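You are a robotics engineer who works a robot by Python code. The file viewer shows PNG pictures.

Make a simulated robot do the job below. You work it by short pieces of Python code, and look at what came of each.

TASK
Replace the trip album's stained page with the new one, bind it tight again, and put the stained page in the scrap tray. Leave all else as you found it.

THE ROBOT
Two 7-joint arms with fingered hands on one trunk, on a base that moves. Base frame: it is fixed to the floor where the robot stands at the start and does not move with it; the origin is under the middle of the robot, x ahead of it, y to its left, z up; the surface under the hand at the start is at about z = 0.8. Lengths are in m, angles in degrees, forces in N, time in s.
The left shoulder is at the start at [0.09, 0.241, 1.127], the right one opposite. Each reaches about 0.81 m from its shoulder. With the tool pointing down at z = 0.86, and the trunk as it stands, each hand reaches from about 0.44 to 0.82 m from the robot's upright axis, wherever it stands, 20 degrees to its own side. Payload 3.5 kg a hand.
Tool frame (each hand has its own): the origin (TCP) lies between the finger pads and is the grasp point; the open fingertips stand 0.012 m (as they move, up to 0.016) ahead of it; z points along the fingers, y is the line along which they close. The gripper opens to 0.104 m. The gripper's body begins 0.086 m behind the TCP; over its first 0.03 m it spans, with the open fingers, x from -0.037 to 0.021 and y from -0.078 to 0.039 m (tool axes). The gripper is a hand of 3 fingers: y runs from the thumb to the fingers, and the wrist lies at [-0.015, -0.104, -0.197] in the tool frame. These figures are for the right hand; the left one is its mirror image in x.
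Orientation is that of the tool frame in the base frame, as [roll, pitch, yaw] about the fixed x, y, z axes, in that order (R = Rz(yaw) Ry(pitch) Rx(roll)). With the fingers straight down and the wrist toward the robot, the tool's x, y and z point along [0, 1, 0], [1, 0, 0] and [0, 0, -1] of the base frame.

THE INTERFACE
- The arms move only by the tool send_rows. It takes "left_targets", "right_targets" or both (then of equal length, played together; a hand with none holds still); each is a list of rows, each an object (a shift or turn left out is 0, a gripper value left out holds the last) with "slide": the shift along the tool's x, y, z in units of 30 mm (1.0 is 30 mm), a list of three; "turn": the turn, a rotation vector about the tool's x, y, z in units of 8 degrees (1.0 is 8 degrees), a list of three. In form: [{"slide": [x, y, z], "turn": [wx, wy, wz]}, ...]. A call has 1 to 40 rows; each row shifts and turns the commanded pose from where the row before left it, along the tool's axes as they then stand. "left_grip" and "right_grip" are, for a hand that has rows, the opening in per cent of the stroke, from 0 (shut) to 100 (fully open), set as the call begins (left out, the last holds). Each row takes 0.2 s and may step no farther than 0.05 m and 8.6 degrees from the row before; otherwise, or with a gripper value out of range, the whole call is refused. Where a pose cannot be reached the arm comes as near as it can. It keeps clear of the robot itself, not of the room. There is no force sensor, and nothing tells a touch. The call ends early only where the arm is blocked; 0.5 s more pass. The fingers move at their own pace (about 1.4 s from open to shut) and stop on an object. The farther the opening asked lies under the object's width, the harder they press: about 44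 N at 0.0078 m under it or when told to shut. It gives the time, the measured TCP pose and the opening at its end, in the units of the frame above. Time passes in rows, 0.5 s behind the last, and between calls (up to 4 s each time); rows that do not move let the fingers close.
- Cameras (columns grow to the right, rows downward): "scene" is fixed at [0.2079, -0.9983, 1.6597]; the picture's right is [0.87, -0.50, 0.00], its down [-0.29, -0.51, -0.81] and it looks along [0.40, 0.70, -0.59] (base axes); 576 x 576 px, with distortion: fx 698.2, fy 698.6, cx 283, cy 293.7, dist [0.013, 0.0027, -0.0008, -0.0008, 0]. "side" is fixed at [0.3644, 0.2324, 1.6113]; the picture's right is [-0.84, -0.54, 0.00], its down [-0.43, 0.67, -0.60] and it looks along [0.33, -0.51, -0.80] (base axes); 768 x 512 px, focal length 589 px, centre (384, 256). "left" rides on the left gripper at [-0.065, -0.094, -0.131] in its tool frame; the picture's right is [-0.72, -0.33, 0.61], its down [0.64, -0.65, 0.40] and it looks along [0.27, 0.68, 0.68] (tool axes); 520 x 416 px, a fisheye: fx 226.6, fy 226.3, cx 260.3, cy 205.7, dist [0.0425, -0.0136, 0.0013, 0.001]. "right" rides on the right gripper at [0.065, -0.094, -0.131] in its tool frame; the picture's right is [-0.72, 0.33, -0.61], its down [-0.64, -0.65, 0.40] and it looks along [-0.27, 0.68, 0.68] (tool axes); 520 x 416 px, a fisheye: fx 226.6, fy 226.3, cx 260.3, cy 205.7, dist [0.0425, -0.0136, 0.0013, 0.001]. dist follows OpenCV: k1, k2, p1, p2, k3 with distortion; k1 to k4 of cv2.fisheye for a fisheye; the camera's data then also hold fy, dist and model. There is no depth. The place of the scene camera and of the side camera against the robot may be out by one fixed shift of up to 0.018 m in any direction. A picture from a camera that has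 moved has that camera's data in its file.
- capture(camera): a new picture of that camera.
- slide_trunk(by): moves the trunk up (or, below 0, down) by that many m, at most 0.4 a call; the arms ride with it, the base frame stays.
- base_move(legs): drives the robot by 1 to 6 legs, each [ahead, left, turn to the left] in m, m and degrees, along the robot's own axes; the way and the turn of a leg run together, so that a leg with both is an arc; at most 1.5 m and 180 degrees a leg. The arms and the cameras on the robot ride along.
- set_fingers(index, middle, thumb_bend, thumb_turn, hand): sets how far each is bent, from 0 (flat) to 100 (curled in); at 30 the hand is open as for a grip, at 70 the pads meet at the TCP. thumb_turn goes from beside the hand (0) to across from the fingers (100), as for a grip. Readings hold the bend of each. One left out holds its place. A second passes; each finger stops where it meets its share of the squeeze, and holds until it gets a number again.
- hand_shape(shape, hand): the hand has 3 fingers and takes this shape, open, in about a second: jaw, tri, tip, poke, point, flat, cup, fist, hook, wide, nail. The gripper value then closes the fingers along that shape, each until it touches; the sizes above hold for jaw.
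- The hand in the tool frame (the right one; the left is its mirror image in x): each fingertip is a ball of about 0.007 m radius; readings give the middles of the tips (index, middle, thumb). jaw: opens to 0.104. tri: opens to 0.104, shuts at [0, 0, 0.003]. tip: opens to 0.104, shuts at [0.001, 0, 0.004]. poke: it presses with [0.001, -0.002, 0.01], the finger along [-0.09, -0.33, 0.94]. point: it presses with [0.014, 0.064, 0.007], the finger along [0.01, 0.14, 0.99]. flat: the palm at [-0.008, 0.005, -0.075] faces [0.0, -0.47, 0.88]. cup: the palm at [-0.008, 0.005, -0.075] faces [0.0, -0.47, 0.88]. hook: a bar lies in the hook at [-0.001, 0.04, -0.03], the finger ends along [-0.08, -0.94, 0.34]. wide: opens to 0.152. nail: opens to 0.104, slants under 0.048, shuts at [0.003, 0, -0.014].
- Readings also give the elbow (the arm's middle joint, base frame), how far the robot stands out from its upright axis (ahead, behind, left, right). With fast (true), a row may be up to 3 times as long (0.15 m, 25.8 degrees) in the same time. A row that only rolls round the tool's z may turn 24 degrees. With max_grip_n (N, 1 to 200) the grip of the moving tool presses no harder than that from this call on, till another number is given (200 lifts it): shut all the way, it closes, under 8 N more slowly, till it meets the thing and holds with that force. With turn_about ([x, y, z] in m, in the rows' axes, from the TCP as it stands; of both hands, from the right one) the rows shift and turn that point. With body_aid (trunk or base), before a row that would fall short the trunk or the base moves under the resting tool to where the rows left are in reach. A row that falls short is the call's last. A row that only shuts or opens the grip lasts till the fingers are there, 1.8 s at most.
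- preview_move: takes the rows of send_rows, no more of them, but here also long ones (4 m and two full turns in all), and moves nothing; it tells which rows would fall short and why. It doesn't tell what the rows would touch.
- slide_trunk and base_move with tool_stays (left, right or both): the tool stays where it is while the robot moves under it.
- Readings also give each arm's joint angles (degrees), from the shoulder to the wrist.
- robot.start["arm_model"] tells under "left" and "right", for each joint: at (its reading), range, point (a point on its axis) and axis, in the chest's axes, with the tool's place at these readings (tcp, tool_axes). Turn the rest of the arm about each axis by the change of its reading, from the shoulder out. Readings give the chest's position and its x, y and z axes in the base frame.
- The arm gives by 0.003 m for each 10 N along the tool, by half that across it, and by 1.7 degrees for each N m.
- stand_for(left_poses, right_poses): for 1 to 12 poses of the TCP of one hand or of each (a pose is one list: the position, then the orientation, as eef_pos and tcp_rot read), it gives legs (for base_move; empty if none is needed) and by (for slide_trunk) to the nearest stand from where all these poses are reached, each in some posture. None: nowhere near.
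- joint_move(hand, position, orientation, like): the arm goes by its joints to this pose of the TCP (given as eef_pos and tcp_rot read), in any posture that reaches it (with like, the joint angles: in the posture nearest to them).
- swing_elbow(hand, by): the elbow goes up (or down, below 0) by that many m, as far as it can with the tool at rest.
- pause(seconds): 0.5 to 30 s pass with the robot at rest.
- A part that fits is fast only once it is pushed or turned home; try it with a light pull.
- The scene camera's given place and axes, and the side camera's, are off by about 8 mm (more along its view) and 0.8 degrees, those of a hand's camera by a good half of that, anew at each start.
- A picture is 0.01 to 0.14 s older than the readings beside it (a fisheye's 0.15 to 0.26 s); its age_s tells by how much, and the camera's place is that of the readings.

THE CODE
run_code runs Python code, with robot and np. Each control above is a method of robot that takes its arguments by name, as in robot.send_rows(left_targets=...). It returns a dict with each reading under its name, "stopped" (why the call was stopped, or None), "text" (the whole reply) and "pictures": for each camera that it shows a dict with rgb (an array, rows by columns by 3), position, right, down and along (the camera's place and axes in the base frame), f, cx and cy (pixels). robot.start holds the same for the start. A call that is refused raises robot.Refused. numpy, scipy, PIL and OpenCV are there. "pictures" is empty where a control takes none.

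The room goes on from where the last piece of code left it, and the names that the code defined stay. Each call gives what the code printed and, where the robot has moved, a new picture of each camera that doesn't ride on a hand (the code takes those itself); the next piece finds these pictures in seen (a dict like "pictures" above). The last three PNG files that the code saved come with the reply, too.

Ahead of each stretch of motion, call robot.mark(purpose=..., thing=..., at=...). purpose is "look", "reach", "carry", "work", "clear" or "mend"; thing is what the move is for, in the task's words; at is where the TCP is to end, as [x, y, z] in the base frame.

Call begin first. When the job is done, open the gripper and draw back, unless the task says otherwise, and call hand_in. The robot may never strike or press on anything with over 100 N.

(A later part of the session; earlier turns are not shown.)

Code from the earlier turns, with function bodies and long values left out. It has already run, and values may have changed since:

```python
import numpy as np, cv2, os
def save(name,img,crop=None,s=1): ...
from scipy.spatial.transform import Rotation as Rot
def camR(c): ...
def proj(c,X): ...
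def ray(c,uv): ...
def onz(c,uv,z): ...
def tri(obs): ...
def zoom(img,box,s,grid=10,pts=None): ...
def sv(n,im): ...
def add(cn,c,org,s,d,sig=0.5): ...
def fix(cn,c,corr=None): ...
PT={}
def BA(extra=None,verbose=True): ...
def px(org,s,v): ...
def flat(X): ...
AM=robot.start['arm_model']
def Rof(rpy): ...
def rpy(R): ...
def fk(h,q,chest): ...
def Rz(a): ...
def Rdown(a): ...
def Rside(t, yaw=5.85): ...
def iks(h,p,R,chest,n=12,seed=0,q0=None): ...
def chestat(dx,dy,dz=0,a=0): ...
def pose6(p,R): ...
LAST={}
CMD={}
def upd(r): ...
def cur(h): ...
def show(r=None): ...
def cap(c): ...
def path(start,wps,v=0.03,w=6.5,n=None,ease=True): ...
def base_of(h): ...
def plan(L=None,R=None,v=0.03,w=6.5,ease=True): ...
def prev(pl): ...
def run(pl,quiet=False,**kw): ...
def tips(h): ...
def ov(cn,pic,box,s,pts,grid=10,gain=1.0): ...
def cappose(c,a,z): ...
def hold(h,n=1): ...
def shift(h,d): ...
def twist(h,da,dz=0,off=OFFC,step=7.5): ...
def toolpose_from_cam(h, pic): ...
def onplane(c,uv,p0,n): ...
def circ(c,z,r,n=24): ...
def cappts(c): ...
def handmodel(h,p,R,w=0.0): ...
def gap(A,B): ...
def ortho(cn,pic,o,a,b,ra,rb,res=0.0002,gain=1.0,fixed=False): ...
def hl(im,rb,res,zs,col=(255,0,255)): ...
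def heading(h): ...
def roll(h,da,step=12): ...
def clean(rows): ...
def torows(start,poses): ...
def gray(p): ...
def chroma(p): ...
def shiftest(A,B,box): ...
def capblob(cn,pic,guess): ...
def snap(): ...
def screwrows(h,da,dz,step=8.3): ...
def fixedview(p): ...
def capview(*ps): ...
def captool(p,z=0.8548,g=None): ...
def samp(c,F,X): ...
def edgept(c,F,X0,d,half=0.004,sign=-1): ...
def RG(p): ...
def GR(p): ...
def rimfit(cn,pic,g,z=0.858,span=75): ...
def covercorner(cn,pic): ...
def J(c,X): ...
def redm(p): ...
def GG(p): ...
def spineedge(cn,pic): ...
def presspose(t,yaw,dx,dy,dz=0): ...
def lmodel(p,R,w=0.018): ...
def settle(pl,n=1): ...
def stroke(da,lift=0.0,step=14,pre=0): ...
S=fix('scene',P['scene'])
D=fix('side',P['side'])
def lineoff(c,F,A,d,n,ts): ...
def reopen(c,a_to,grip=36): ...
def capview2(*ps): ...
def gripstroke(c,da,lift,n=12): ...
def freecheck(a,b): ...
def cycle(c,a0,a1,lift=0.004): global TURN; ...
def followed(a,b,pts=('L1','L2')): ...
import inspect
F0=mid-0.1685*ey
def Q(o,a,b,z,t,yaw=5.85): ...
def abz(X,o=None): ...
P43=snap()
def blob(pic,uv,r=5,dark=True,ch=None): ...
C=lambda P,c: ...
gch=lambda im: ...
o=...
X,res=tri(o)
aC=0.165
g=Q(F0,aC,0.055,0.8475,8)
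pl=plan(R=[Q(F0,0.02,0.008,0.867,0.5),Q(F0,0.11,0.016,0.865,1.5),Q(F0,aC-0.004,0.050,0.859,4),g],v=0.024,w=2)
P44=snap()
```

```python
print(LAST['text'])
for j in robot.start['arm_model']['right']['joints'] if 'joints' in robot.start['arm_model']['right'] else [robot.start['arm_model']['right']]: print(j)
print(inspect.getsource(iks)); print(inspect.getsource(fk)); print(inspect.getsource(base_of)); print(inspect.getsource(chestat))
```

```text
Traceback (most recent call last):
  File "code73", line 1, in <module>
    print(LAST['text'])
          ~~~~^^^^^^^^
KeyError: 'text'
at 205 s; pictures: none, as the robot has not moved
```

```python
CMD.pop('right',None)
def chestnow(): return (np.array(LAST['chest position']),np.array(LAST['chest axes']).T)
ch=chestnow(); print(ch)
qn=np.array(LAST['right_joint angles']); print(fk('right',qn,ch)[0],cur('right')[0])
rg=np.array(AM['right']['range'])
def family(h,p,R,ch,q0,step=8,n=14):
    rg=np.array(AM[h]['range']); out=[]
    def J_(q):
        p0,R0,_=fk(h,q,ch); M=[]
        for i in range(7):
            d=q.copy(); d[i]+=0.1; p1,R1,_=fk(h,d,ch); M.append(np.r_[(p1-p0)*1000,np.degrees(Rot.from_matrix(R1@R0.T).as_rotvec())*3]/0.1)
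        return np.array(M).T,np.r_[(p-p0)*1000,np.degrees(Rot.from_matrix(R@R0.T).as_rotvec())*3]
    def fixq(q):
        for _ in range(30):
            J,e=J_(q); d=np.linalg.pinv(J)@e; q=q+d*min(1,10/np.abs(d).max())
            if np.abs(e).max()<0.05: break
        return q
    q00=fixq(np.array(q0,float))
    for sg in(1,-1):
        q=q00.copy(); prevn=None; L=[]
        for k in range(n):
            J,_=J_(q); nv=np.linalg.svd(J)[2][-1]
            if prevn is None: nv=nv*np.sign(nv[0])*sg
            elif nv@prevn<0: nv=-nv
            prevn=nv; q=fixq(q+nv*step); L.append(q)
        out=out+L if sg==1 else L[::-1]+[q00]+out
    return [(q,np.min(np.minimum(q-rg[:,0],rg[:,1]-q)),fk(h,q,ch)[2][3]) for q in out]
for nm,pose in [('now',cur('right')),('rail8',Q(F0,0.165,0.055,0.8475,8)),('rail32',Q(F0,0.165,0.055,0.831,32)),('alb0',Q(F0,0,0.02,0.865,0))]:
    print(nm)
    for q,m,e in family('right',*pose,ch,qn,step=14,n=9)[5:]: print('  ',np.round(q).astype(int),round(m),np.round(e,3))
```

```text
(array([ 0.2188, -0.0628,  1.1326]), array([[ 0.9756, -0.1028,  0.1938],
       [ 0.1008,  0.9947,  0.0201],
       [-0.1948,  0.    ,  0.9808]]))
[ 0.658  -0.2719  0.8677] [ 0.6566 -0.2712  0.8678]
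now
   [-94 111  81  88 143 -60  83] -28 [ 0.42  -0.556  1.089]
   [-86 112  71  88 147 -58  80] -20 [ 0.426 -0.554  1.101]
   [-79 113  61  88 152 -56  77] -13 [ 0.432 -0.551  1.114]
   [-72 115  51  88 158 -55  73] -6 [ 0.439 -0.547  1.127]
   [-66 118  41  88 164 -53  68] 0 [ 0.447 -0.541  1.141]
   [-61 121  33  88 172 -53  63] -8 [ 0.456 -0.532  1.156]
   [-58 125  25  88 180 -52  57] -16 [ 0.466 -0.522  1.17 ]
   [-55 129  17  88 188 -53  51] -24 [ 0.476 -0.508  1.183]
   [-53 134  11  88 197 -54  44] -33 [ 0.488 -0.492  1.195]
   [-52 139   4  88 206 -56  38] -42 [ 0.499 -0.473  1.206]
   [-52 144  -2  88 215 -59  32] -51 [ 0.511 -0.452  1.213]
   [-53 150  -8  88 224 -63  26] -60 [ 0.523 -0.427  1.218]
   [-54 156 -14  88 233 -68  22] -69 [ 0.535 -0.401  1.218]
   [-56 162 -21  88 240 -74  18] -76 [ 0.545 -0.373  1.214]
rail8
   [-92 130  82  69 137 -62  89] -26 [ 0.493 -0.49   1.075]
   [-87 131  72  69 144 -59  86] -21 [ 0.499 -0.487  1.09 ]
   [-81 132  63  69 152 -57  82] -15 [ 0.504 -0.482  1.105]
   [-77 134  53  69 160 -56  77] -11 [ 0.51  -0.475  1.119]
   [-73 137  45  69 168 -54  72] -7 [ 0.516 -0.466  1.133]
   [-69 140  36  69 177 -54  67] -13 [ 0.523 -0.456  1.145]
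   [-67 143  29  69 186 -54  62] -22 [ 0.529 -0.443  1.157]
   [-64 147  21  69 196 -55  56] -32 [ 0.535 -0.428  1.167]
   [-63 151  13  69 205 -57  51] -41 [ 0.541 -0.411  1.175]
   [-62 156   6  69 215 -59  46] -51 [ 0.547 -0.393  1.18 ]
   [-62 160  -1  69 224 -62  41] -60 [ 0.552 -0.372  1.183]
   [-62 165  -9  69 233 -66  38] -69 [ 0.557 -0.35   1.183]
   [-64 170 -17  69 242 -71  34] -78 [ 0.56  -0.328  1.18 ]
   [-65 175 -24  69 250 -76  32] -86 [ 0.563 -0.306  1.173]
rail32
   [-75 135  63  80 119 -57 112] -9 [ 0.514 -0.47   1.131]
   [-70 138  54  80 126 -53 109] -4 [ 0.519 -0.461  1.149]
   [-65 140  45  80 134 -49 105] 1 [ 0.523 -0.451  1.166]
   [-62 144  37  80 142 -46 100] 3 [ 0.528 -0.438  1.182]
   [-59 147  30  80 152 -43  95] 0 [ 0.532 -0.424  1.195]
   [-57 151  23  80 161 -42  89] -4 [ 0.535 -0.409  1.206]
   [-55 155  17  79 171 -41  82] -8 [ 0.538 -0.392  1.216]
   [-54 159  12  79 181 -40  76] -17 [ 0.541 -0.375  1.223]
   [-53 163   6  79 191 -41  69] -27 [ 0.543 -0.357  1.228]
   [-53 167   1  79 202 -42  62] -38 [ 0.546 -0.338  1.231]
   [-53 172  -5  79 211 -44  56] -47 [ 0.547 -0.318  1.232]
   [-54 176 -11  79 221 -47  50] -57 [ 0.548 -0.296  1.231]
   [-55 181 -17  79 231 -51  45] -67 [ 0.549 -0.273  1.226]
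   [-57 186 -24  79 240 -56  41] -76 [ 0.548 -0.25   1.217]
alb0
   [-93  99  74 106 142 -52  82] -27 [ 0.364 -0.584  1.103]
   [-84 100  64 106 144 -51  80] -18 [ 0.368 -0.584  1.11 ]
   [-75 101  54 106 147 -50  78] -9 [ 0.373 -0.582  1.117]
   [-66 102  44 106 150 -48  75] 0 [ 0.378 -0.58   1.126]
   [-59 104  34 106 154 -47  72] 7 [ 0.385 -0.577  1.137]
   [-53 107  25 106 160 -46  67] 4 [ 0.395 -0.572  1.151]
   [-48 111  17 106 168 -44  61] -4 [ 0.406 -0.565  1.165]
   [-45 116  11 106 176 -44  54] -12 [ 0.419 -0.555  1.181]
   [-44 121   6 106 185 -44  46] -21 [ 0.433 -0.542  1.195]
   [-43 126   1 106 194 -45  38] -30 [ 0.447 -0.527  1.208]
   [-43 131  -3 106 204 -46  31] -40 [ 0.463 -0.509  1.22 ]
   [-44 137  -7 106 213 -49  23] -49 [ 0.478 -0.488  1.229]
   [-45 143 -12 106 221 -53  17] -57 [ 0.495 -0.464  1.235]
   [-47 149 -16 106 230 -58  11] -66 [ 0.511 -0.436  1.238]
at 205 s; pictures: none, as the robot has not moved
```

```python
def P6(g): return list(map(float,g[0]))+list(map(float,rpy(g[1])))
poses=[Q(F0,0.165,0.055,0.8475,8),Q(F0,0.165,0.055,0.831,32),Q(F0,0.19,0.01,0.875,0),Q(F0,0,0.02,0.865,-2),Q(F0,0.05,0.0,0.835,32),Q(F0,0.05,0.03,0.865,-2)]
print(robot.stand_for(right_poses=[P6(g) for g in poses])['text'])
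pl=plan(R=[Q(F0,0.161,0.050,0.859,4),poses[0]],v=0.024,w=2); prev(pl)
def best(h,pose,ch,q0):
    f=family(h,*pose,ch,q0,step=10,n=7); k=max(f,key=lambda x:x[1]); return k
import time; t=time.time()
for dz in(0,0.08,0.16,0.24,-0.08):
    c2=(ch[0]+[0,0,dz],ch[1]); print('dz',dz,[round(best('right',g,c2,qn)[1]) for g in poses])
for d in([0.08,0,0],[0,0.08,0],[0,-0.08,0],[-0.08,0,0]):
    c2=(ch[0]+d,ch[1]); print(d,[round(best('right',g,c2,qn)[1]) for g in poses])
for yw in(-10,-20,-30):
    print('yaw',yw,[round(best('right',(g[0],Rz(yw)@g[1]),ch,qn)[1]) for g in poses])
print(time.time()-t)
```

```text
legs: []
by: -0.2
7 rows: right hand would fall short: row 1, 2, 3, 4 (row 1: joint 1, 5 at its end (1 is at the shoulder); short by 0.012 m and 0.0 degrees; another posture of the arm reaches the last pose; with body_aid the robot looks for a place from which the rows are in reach)
right fingertips at the last pose, as now bent (base frame): [[0.743, -0.216, 0.84], [0.726, -0.219, 0.84], [0.738, -0.217, 0.851]]
dz 0 [-7, 3, -14, 4, 21, -1]
dz 0.08 [-19, -6, -30, -13, 9, -16]
dz 0.16 [-36, -18, -42, -29, -8, -30]
dz 0.24 [-49, -44, -48, -45, -25, -48]
dz -0.08 [2, 10, -4, 18, 29, 9]
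[0.08, 0, 0] [2, 11, -5, 23, 18, 9]
[0, 0.08, 0] [-9, 7, -22, 6, 28, -1]
[0, -0.08, 0] [-7, -3, -12, 0, 13, -4]
[-0.08, 0, 0] [-25, -9, -26, -4, 11, -9]
yaw -10 [-4, 5, -12, 9, 23, 0]
yaw -20 [-2, 8, -9, 21, 25, 3]
yaw -30 [2, 8, -5, 17, 13, 7]
34.261139154434204
at 207 s; pictures: scene, side
```

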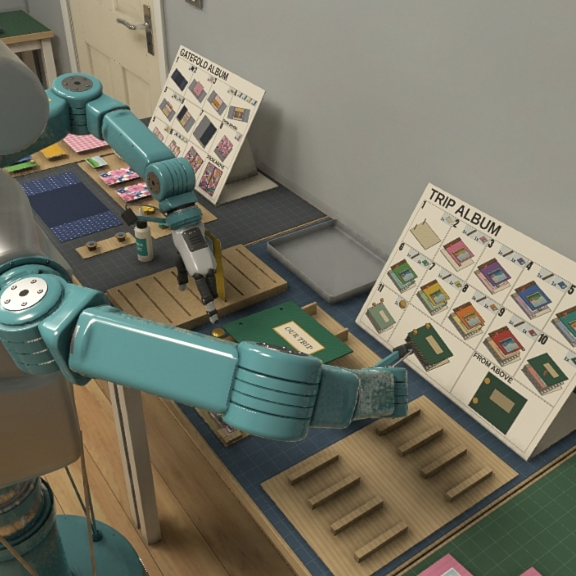

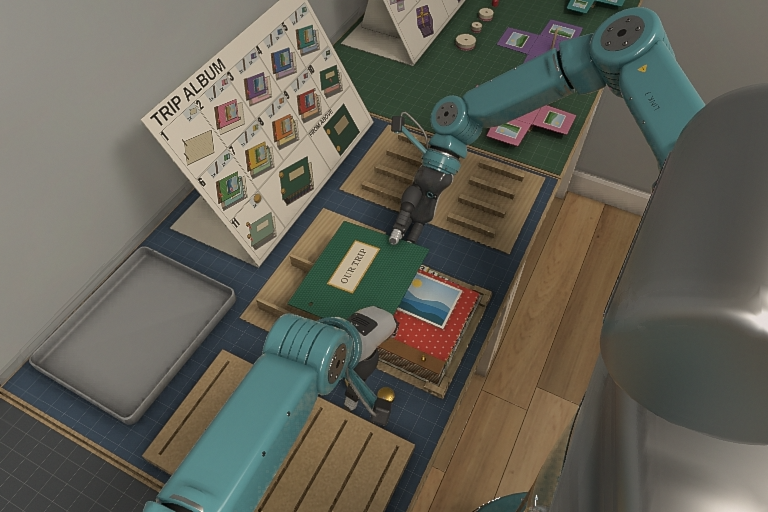

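```python
P45=snap()
qL=np.array(LAST['left_joint angles'])
for dz in(-0.12,-0.16,-0.2):
    c2=(ch[0]+[0,0,dz],ch[1]); k=[best('right',g,c2,qn) for g in poses]; print('dz',dz,[round(x[1]) for x in k],np.round(k[2][0]),np.round(k[1][2],3),np.round(k[4][2],3))
    k=best('left',CMD['left'],c2,qL); print('  left',round(k[1]),np.round(k[0]),np.round(k[2],3))
sv('a.png',np.hstack([zoom(P['right']['rgb'],(110,130,330,320),3) for P in(P44,P45)]))
sv('b.png',P45['left']['rgb'])
```

```text
left cam-cmd mm [ 1.6 -0.3 -0.1] [-0.02  0.05 -0.17] | right cam-cmd mm [ 1.4 -1.2 -0.6] [0.12 0.08 0.17] | 
dz -0.12 [5, 10, -2, 21, 33, 12] [-68. 131.  62.  59. 161. -77.  83.] [ 0.499 -0.474  1.084] [ 0.402 -0.557  1.091]
  left 33 [ 132.   24. -109.  111.  126.  -40.  -18.] [0.453 0.303 1.147]
dz -0.16 [9, 12, 3, 21, 34, 14] [-63. 131.  62.  59. 161. -80.  87.] [ 0.494 -0.474  1.059] [ 0.396 -0.557  1.058]
  left 36 [ 131.   26. -101.  108.  125.  -49.  -15.] [0.451 0.308 1.105]
dz -0.2 [10, 13, 3, 20, 34, 15] [-63. 130.  70.  58. 156. -84.  93.] [ 0.493 -0.476  1.018] [ 0.395 -0.559  1.015]
  left 40 [125.  25. -87. 104. 120. -61. -11.] [0.462 0.308 1.044]
at 209 s; pictures: a.png, b.png
```

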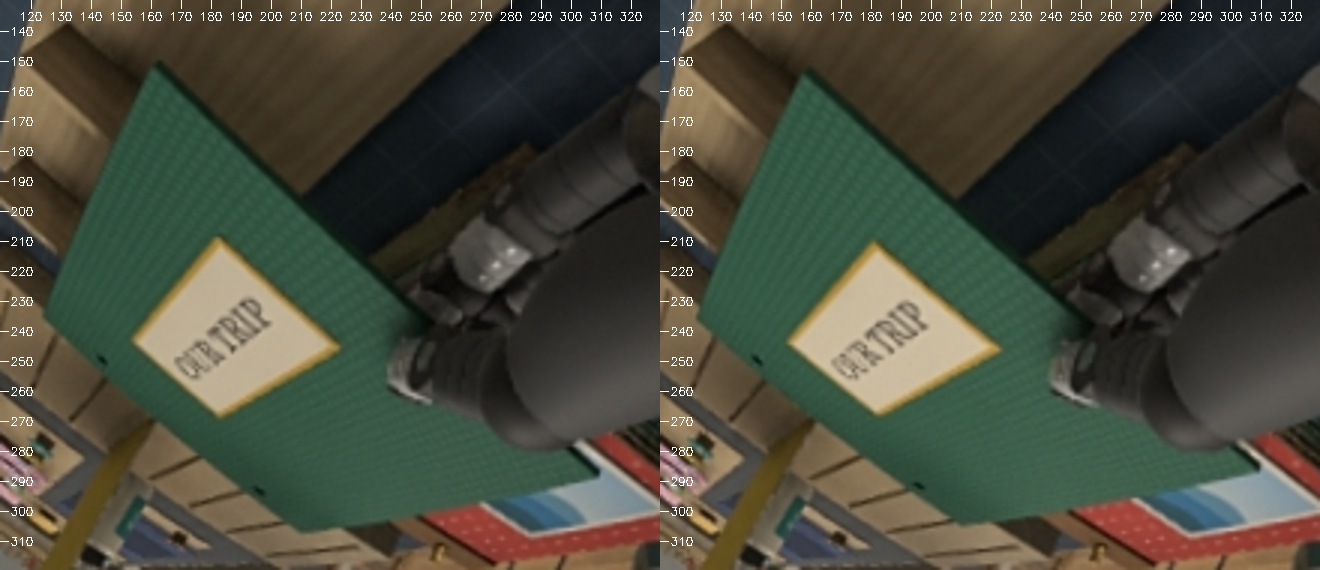

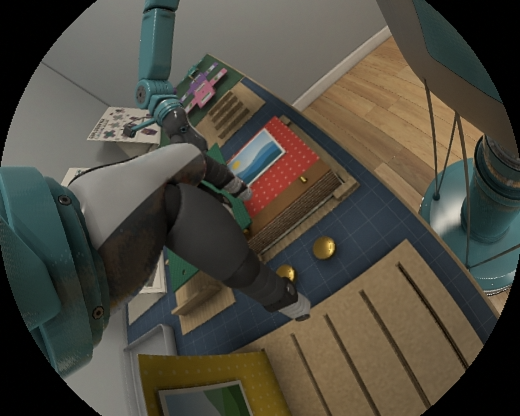

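```python
robot.mark(purpose='carry',thing='album cover',at=cur('right')[0].tolist())
r=upd(robot.slide_trunk(by=-0.08,tool_stays='both'))
c2=chestnow(); print(r['stopped'],c2[0],c2[1][:,0],cur('right')[0],cur('left')[0],LAST['right_joint angles'])
if not r['stopped'] and c2[0][0]<0.25:
    r=upd(robot.slide_trunk(by=-0.085,tool_stays='both'))
print(r['text'])
```

```text
None [ 0.2492 -0.0591  1.0531] [ 0.9549  0.0987 -0.2801] [ 0.6571 -0.2714  0.8688] [ 0.5557 -0.0549  0.8957] [-42.9, 107.0, 38.7, 101.3, 152.4, -58.0, 85.1]
clock: 213.0
left_eef_pos: [0.5559, -0.055, 0.8956]
left_tcp_rot: [179.9, 0.1, 5.6]
left_width: 0.0966
left_shape: nail
left_bend: [31.0, 93.0, 30.0, 97.0]
left_fingertips: [[0.0, 0.0584, 0.0019], [0.0087, -0.0035, -0.0462], [-0.0003, -0.0599, 0.0017]]
left_joint angles: [134.9, 27.9, -84.8, 120.6, 111.7, -56.1, 4.9]
left_elbow: [0.5273, 0.3277, 1.0675]
right_eef_pos: [0.6571, -0.2717, 0.8689]
right_tcp_rot: [-91.4, 0.0, 5.7]
right_width: 0.0003
right_shape: jaw
right_bend: [71.0, 70.0, 71.0, 100.0]
right_fingertips: [[0.0066, 0.0048, 0.0031], [-0.01, 0.0067, 0.0034], [-0.0018, -0.0059, 0.0017]]
right_joint angles: [-18.7, 95.1, 42.4, 111.5, 142.7, -70.1, 105.6]
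right_elbow: [0.4095, -0.5877, 0.9794]
trunk travel left (down, up): [-0.06, 0.694]
robot x, y, heading: [0.1483, -0.0725, 5.8]
stands out: [0.568, 0.24, 0.415, 0.603]
chest position: [0.2882, -0.0571, 0.9685]
chest axes: [[0.9159, 0.0947, -0.39], [-0.1028, 0.9947, 0.0], [0.3879, 0.0401, 0.9208]]
at 213 s; pictures: scene, side
```

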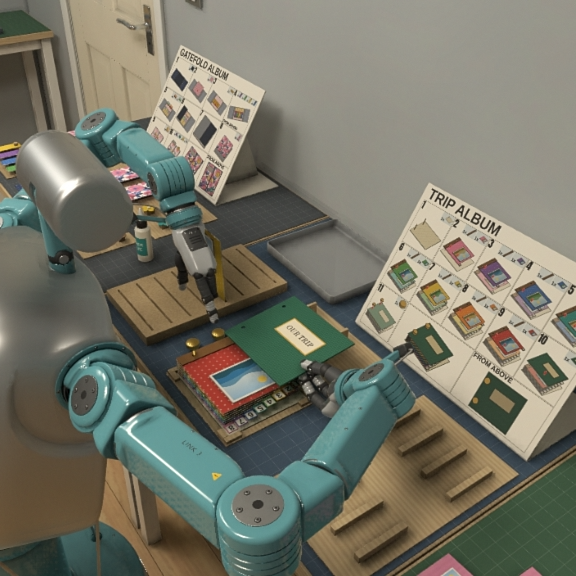

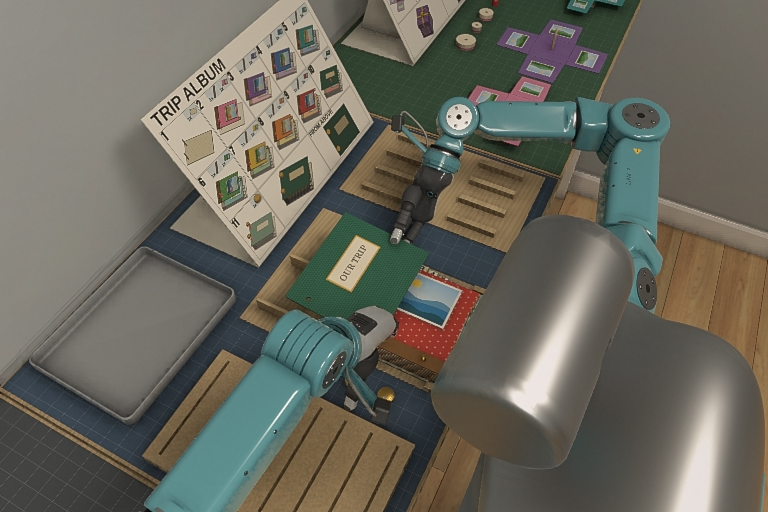

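```python
CMD.pop('right',None)
P46=snap()
sv('a.png',zoom(P46['right']['rgb'],(110,130,330,320),4))
sv('b.png',zoom(P46['scene']['rgb'],(160,270,420,450),4))
sv('c.png',zoom(P46['side']['rgb'],(240,190,490,400),4))
g=Q(F0,aC,0.055,0.8475,8)
pl=plan(R=[Q(F0,aC-0.03,0.035,0.866,2.5),Q(F0,aC-0.002,0.053,0.859,4),g,Q(F0,aC,0.055,0.831,32)],v=0.02,w=4); prev(pl)
```

```text
left cam-cmd mm [ 1.8 -0.2 -0.1] [-0.02  0.05 -0.17] | right cam-cmd mm [-0.1 -2.3 -2.4] [-0.2   0.1   0.12] | 
14 rows: every row is in reach
right fingertips at the last pose, as now bent (base frame): [[0.743, -0.22, 0.824], [0.724, -0.223, 0.822], [0.735, -0.215, 0.833]]
at 217 s; pictures: scene, side, a.png, b.png, c.png
```

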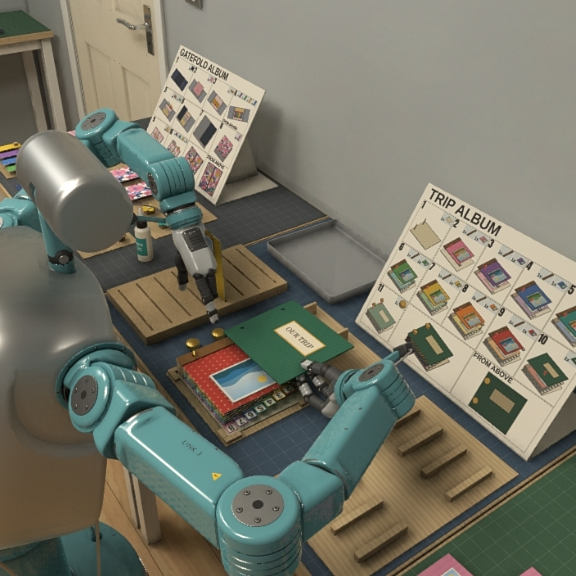

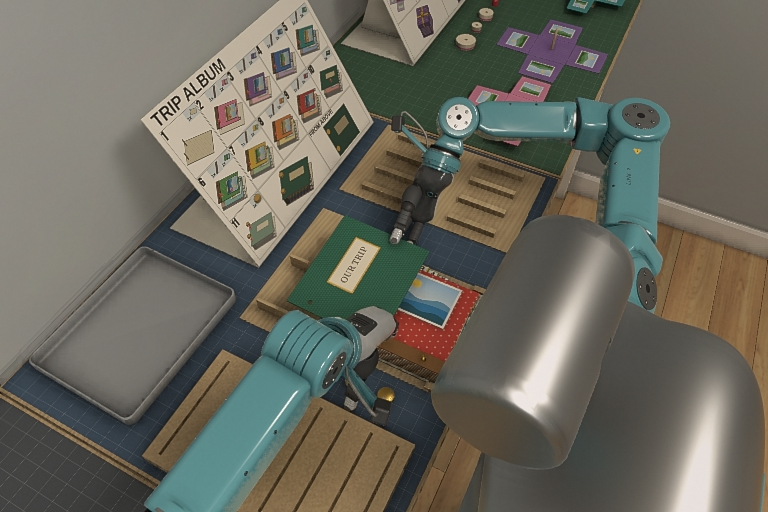

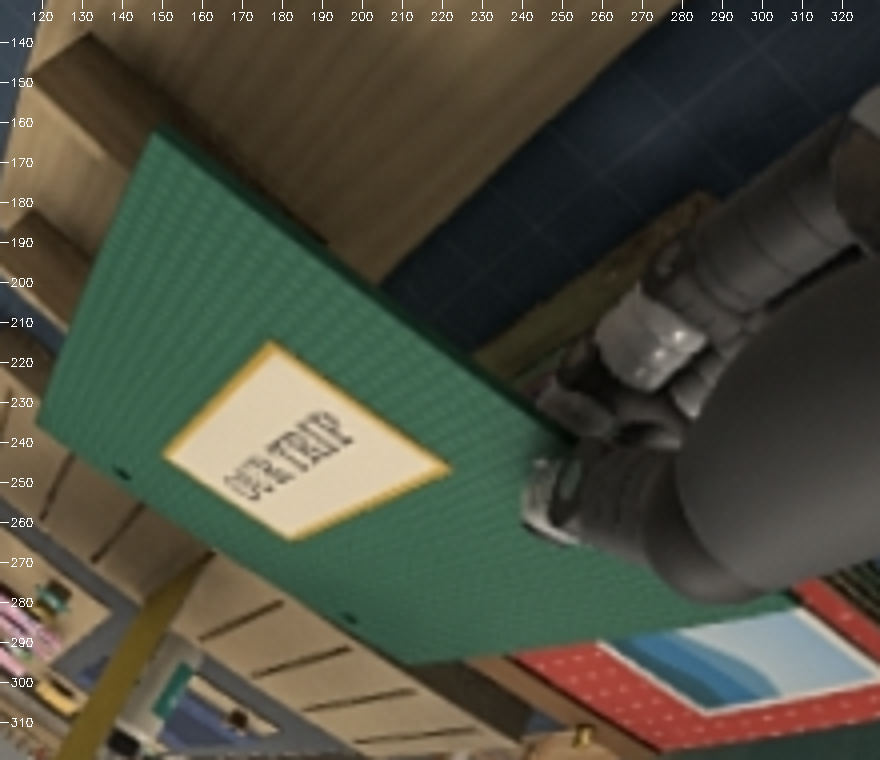

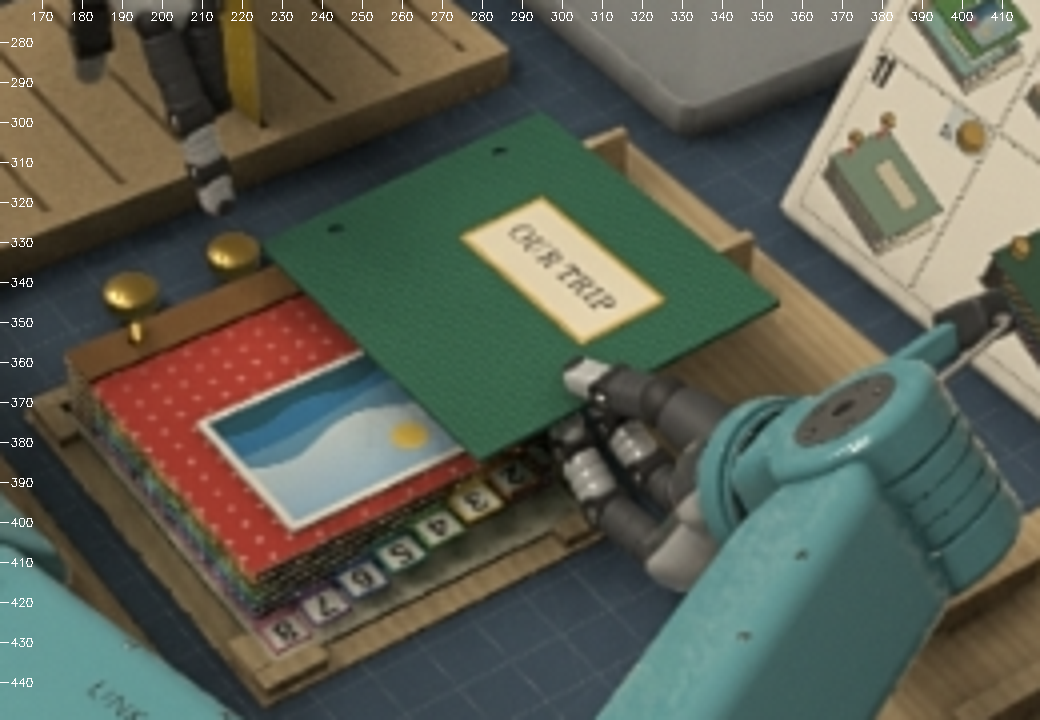

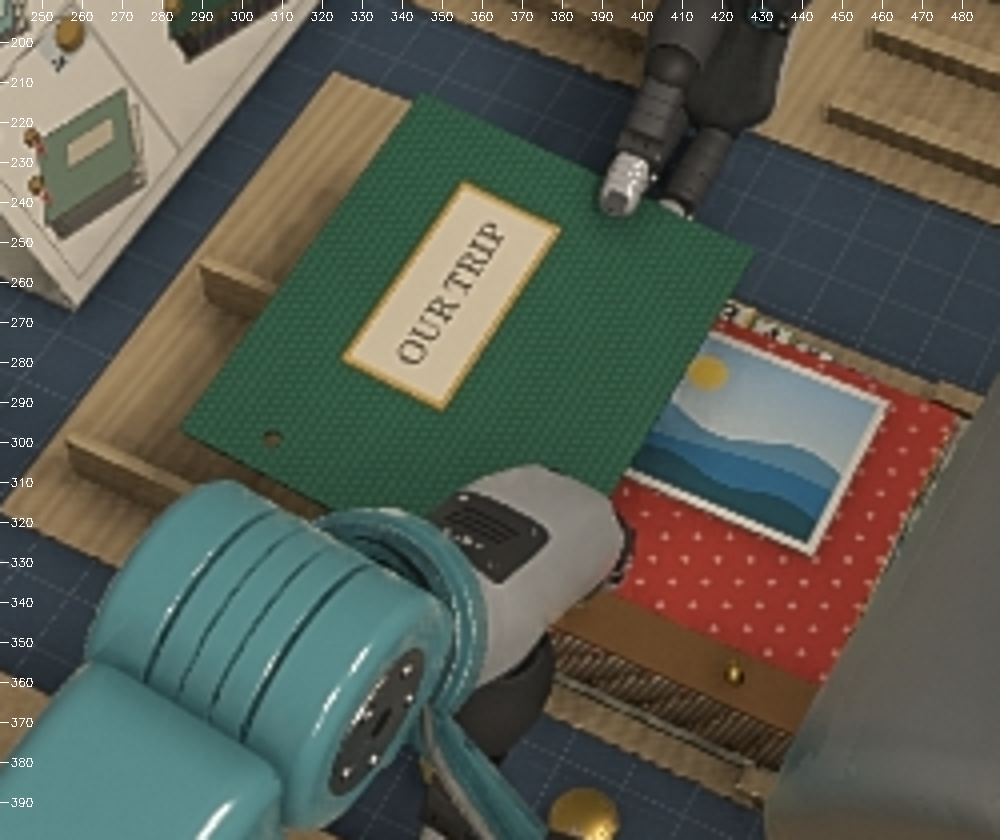

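```python
for n,ob in [('A',[('scene',(224.2,329.8)),('right',(211,295))]),('B',[('scene',(294.2,297.2)),('side',(284.7,297.2)),('right',(118.7,234.7))]),('C',[('scene',(354.2,344.7)),('side',(344.2,212.2)),('right',(148.7,160.2))]),('D',[('scene',(279.7,384.2)),('side',(428.2,252.2))])]:
    X,res=tri([(C(P46,c),np.array(uv)) for c,uv in ob]); print(n,abz(X),res)
g=Q(F0,aC-0.003,0.055,0.853,4)
robot.mark(purpose='carry',thing='album cover',at=g[0].tolist())
pl=plan(R=[Q(F0,0.10,0.016,0.873,0),Q(F0,aC-0.025,0.038,0.870,1),Q(F0,aC-0.004,0.054,0.862,3),g],v=0.018,w=2)
r=run(settle(pl,1))
P47=snap()
print(P47['tips']['right'])
sv('a.png',zoom(P47['right']['rgb'],(110,130,330,320),4))
sv('b.png',zoom(P47['scene']['rgb'],(160,270,420,450),4))
sv('c.png',zoom(P47['side']['rgb'],(220,190,470,400),4))
```

```text
A [[ 25.7 183.7 853.4]] [[-0.1, 0.7], [-0.8, 0.4]]
B [[180.9 182.3 864.2]] [[-0.0, 0.5], [0.5, 0.5], [-1.2, 0.1]]
C [[178.3  -0.4 876.6]] [[0.2, 0.1], [0.8, 0.6], [-2.2, -0.4]]
D [[ 23.6   2.3 863.9]] [[-0.1, 0.0], [-0.1, -0.1]]
right pos [ 0.7346 -0.2207  0.8519] err mm [ 0.6 -0.8 -1.1] deg [-0.4 -0.   0.1] w 0.0 bend [71.0, 71.0, 70.0, 100.0] q [-26 117  43  99 155 -61  98]
left cam-cmd mm [ 2.  -0.2 -0.2] [-0.02  0.05 -0.16] | right cam-cmd mm [ 1.4 -2.  -1.9] [-0.41  0.13  0.2 ] | 
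[[ 0.0058  0.0048  0.0029]
 [-0.0144  0.0058  0.0035]
 [-0.0004 -0.0062  0.0013]]
at 219 s; pictures: scene, side, a.png, b.png, c.png
```

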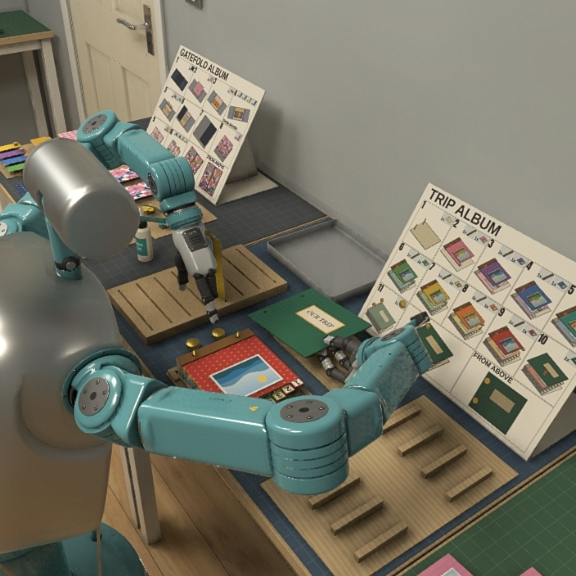

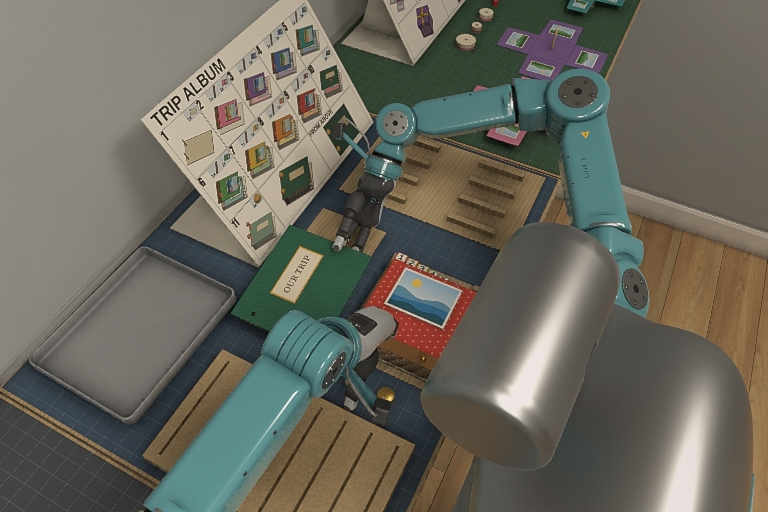

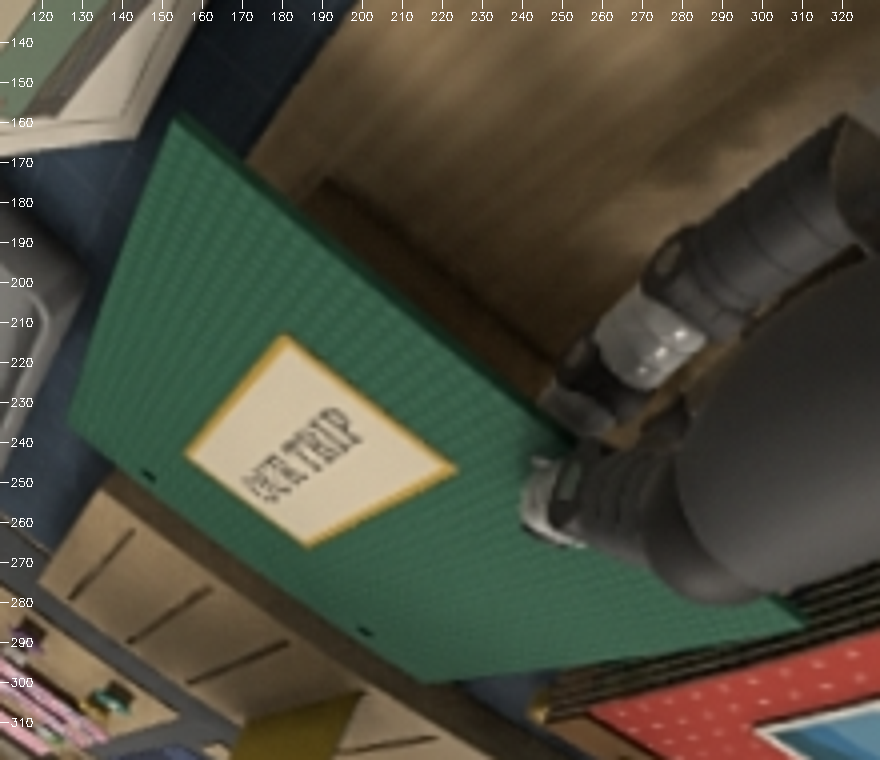

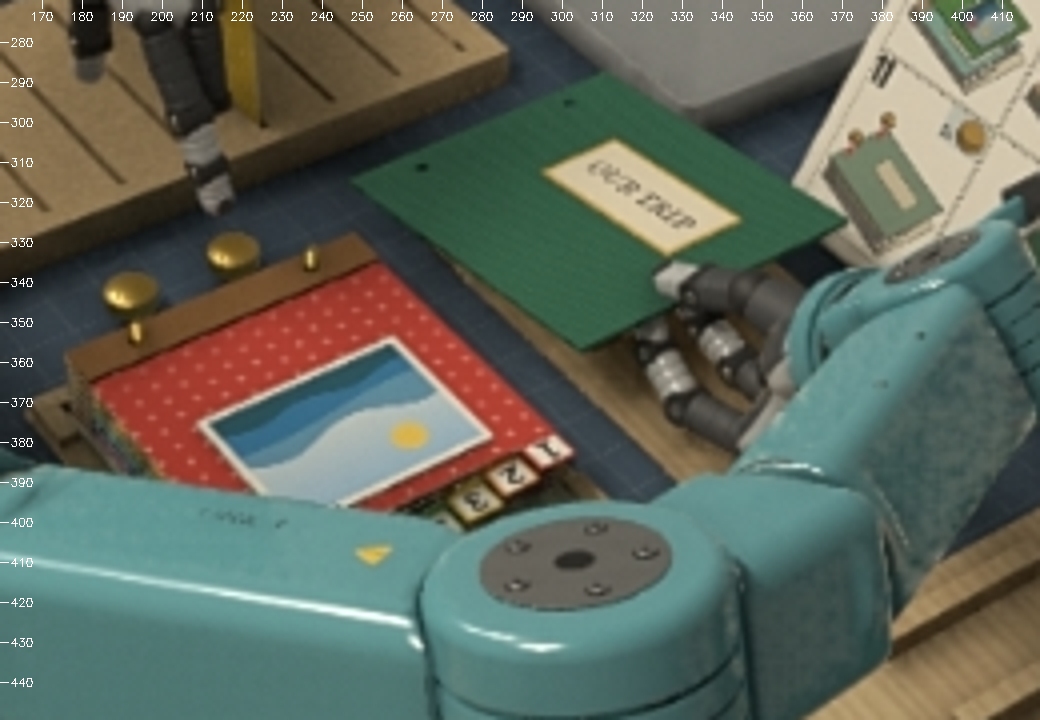

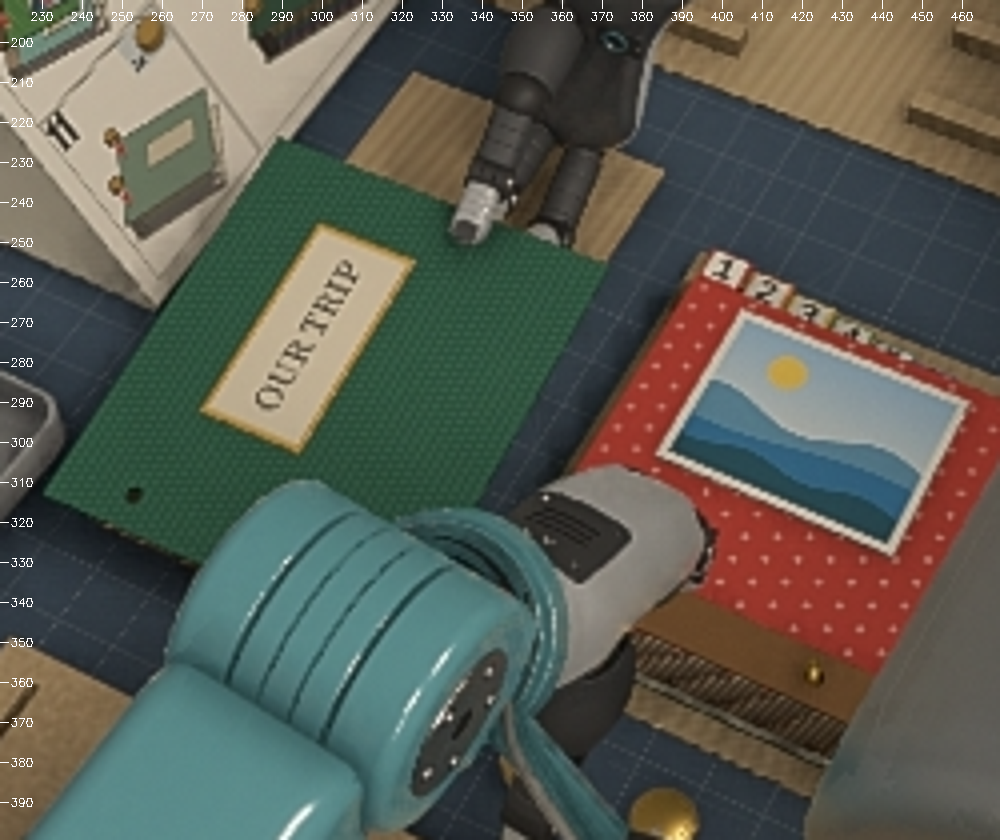

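```python
def holesR(pic,g1,g2,ch=gch):
    out=[]
    for g_ in(g1,g2):
        u=np.array(g_,float)
        im=ch(pic['rgb'].astype(float)); import scipy.ndimage as ni
        d=ni.gaussian_filter(im,3)-ni.gaussian_filter(im,1); u0,v0=int(u[0]),int(u[1]); w=d[v0-5:v0+6,u0-7:u0+8]; k=np.unravel_index(w.argmax(),w.shape)
        out.append(blob(pic,(u0-7+k[1],v0-5+k[0]),3,ch=ch))
    return out
def watch(n,dt,g1,g2):
    for i in range(n):
        upd(robot.pause(seconds=dt)); pic=cap('right'); g1,g2=holesR(pic,g1,g2)
        print(LAST['clock'],np.round(np.array(LAST['right_fingertips']).ravel()*1000,1),np.round(g1,1),np.round(g2,1))
    return g1,g2
r=run(hold('right',1) if isinstance(hold('right',1),dict) else {'right':[CMD['right']]},max_grip_n=14)
h1,h2=watch(6,0.6,(146,248),(200,287))
sv('a.png',zoom(cap('right')['rgb'],(110,130,330,320),4))
```

```text
right pos [ 0.7348 -0.2212  0.8507] err mm [ 0.8 -1.3 -2.3] deg [-0.3  0.1  0.1] w 0.0 bend [71.0, 70.0, 70.0, 100.0] q [-26 117  43  99 155 -61  98]
222.1 [  5.5   4.6   3.4 -11.1   6.4   3.   -1.7  -6.5   2.9] [138.7 251.4] [204.8 292.5]
222.9 [  4.6   6.1   2.9 -11.1   6.4   3.   -1.7  -6.5   2.9] [131.2 252.3] [211.8 296.6]
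223.6 [  4.6   6.1   2.9 -11.1   6.4   3.   -1.7  -6.5   2.9] [131.2 252.3] [208.  301.3]
224.3 [  4.6   6.1   2.9 -11.2   7.    3.5  -0.9  -6.5   3. ] [130.5 253.2] [210.6 301.7]
225.0 [  4.6   6.1   2.9 -11.2   7.    3.5  -0.9  -6.5   3. ] [130.6 253.1] [210.4 301.8]
225.7 [  5.6   6.    3.9 -10.7   5.5   2.7  -0.9  -6.5   3. ] [130.5 253.1] [210.4 302.2]
at 226 s; pictures: scene, side, a.png
```

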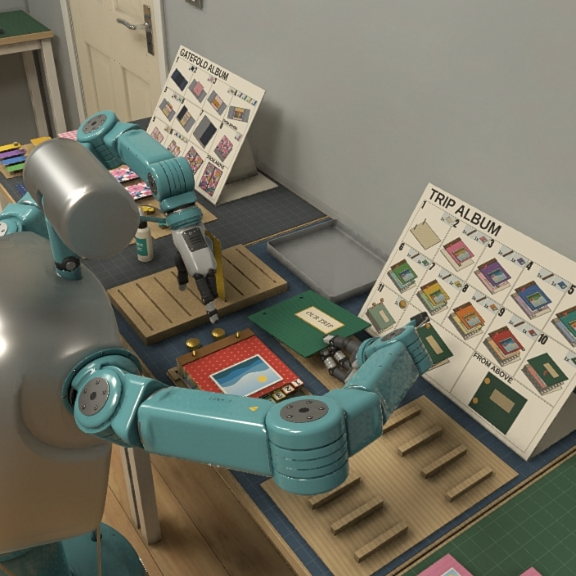

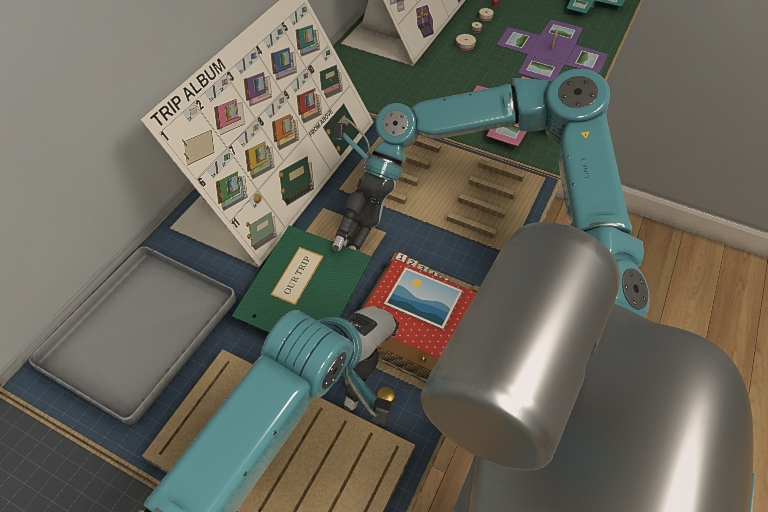

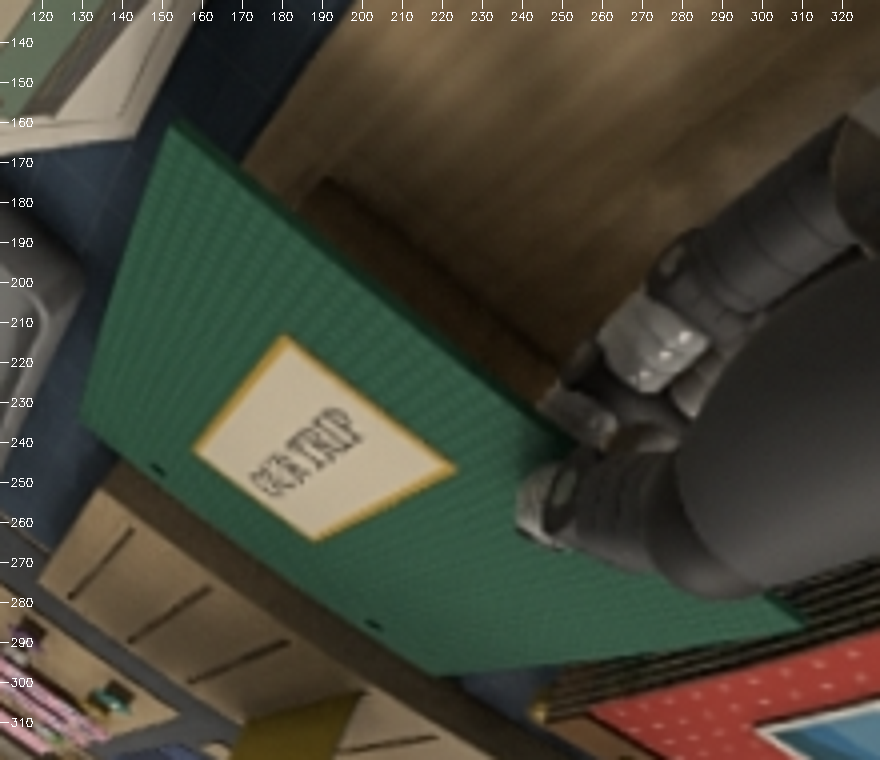

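```python
import scipy.ndimage as ni
def hole(pic,uv,R=4,rr=3.5,ch=gch):
    g=ch(pic['rgb'].astype(float)); gs=ni.gaussian_filter(g,0.7); best=None
    an=np.linspace(0,2*np.pi,16,endpoint=False)
    for v in range(int(uv[1])-R,int(uv[1])+R+2):
        for u in range(int(uv[0])-R,int(uv[0])+R+2):
            ring=ni.map_coordinates(gs,[v+rr*np.sin(an),u+rr*np.cos(an)],order=1); s=np.percentile(ring,15)-gs[v,u]
            if best is None or s>best[0]: best=(s,u,v,np.median(ring))
    _,u,v,bg=best; r_=int(np.ceil(rr))-1; w=g[v-r_:v+r_+1,u-r_:u+r_+1]; d=bg-w; d=np.clip(d-0.35*d.max(),0,None); vv,uu=np.mgrid[-r_:r_+1,-r_:r_+1]
    return np.array([u+(d*uu).sum()/d.sum(),v+(d*vv).sum()/d.sum()])
P48=snap()
for P,gs in[(P47,[[('scene',(265,311)),('right',(200.5,287))],[('scene',(301.5,295)),('side',(253,313)),('right',(146,248))]]),(P48,[[('scene',(266,313)),('right',(202.5,285.5))],[('scene',(302,297)),('side',(255,316)),('right',(148.5,246.5))]])]:
    for ob in gs:
        o=[(C(P,c),hole(P[c],uv)) for c,uv in ob]; X,res=tri(o); print(abz(X),res,[np.round(x[1],1) for x in o])
```

```text
left cam-cmd mm [ 1.8 -0.2 -0.2] [-0.01  0.05 -0.17] | right cam-cmd mm [ 1.2 -1.9 -1.7] [-0.33  0.15  0.23] | 
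[[132.4 210.1 835.3]] [[0.0, -0.4], [0.5, -0.3]] [array([265.1, 311.4]), array([200.1, 288.2])]
[[222.3 214.5 834.4]] [[0.1, -0.1], [0.6, 0.3], [-0.6, -0.1]] [array([301.3, 294.8]), array([253. , 313.2]), array([146.6, 248.8])]
[[130.5 211.7 831.4]] [[0.0, -0.2], [0.3, -0.2]] [array([263.8, 312.7]), array([202. , 286.3])]
[[221.  215.3 831.8]] [[-0.4, -0.8], [0.8, -0.1], [-0.1, -1.2]] [array([301.1, 296.6]), array([253.5, 315.2]), array([147.7, 248.8])]
at 228 s; pictures: none, as the robot has not moved
```

```python
sv('a.png',zoom(P48['scene']['rgb'],(255,365,315,410),16,grid=5))
sv('b.png',zoom(P48['side']['rgb'],(385,245,445,290),16,grid=5))
sv('c.png',ov('right',P43['right'],(165,120,275,225),9,[],grid=5,gain=1.8))
```

```text
at 228 s; pictures: a.png, b.png, c.png
```

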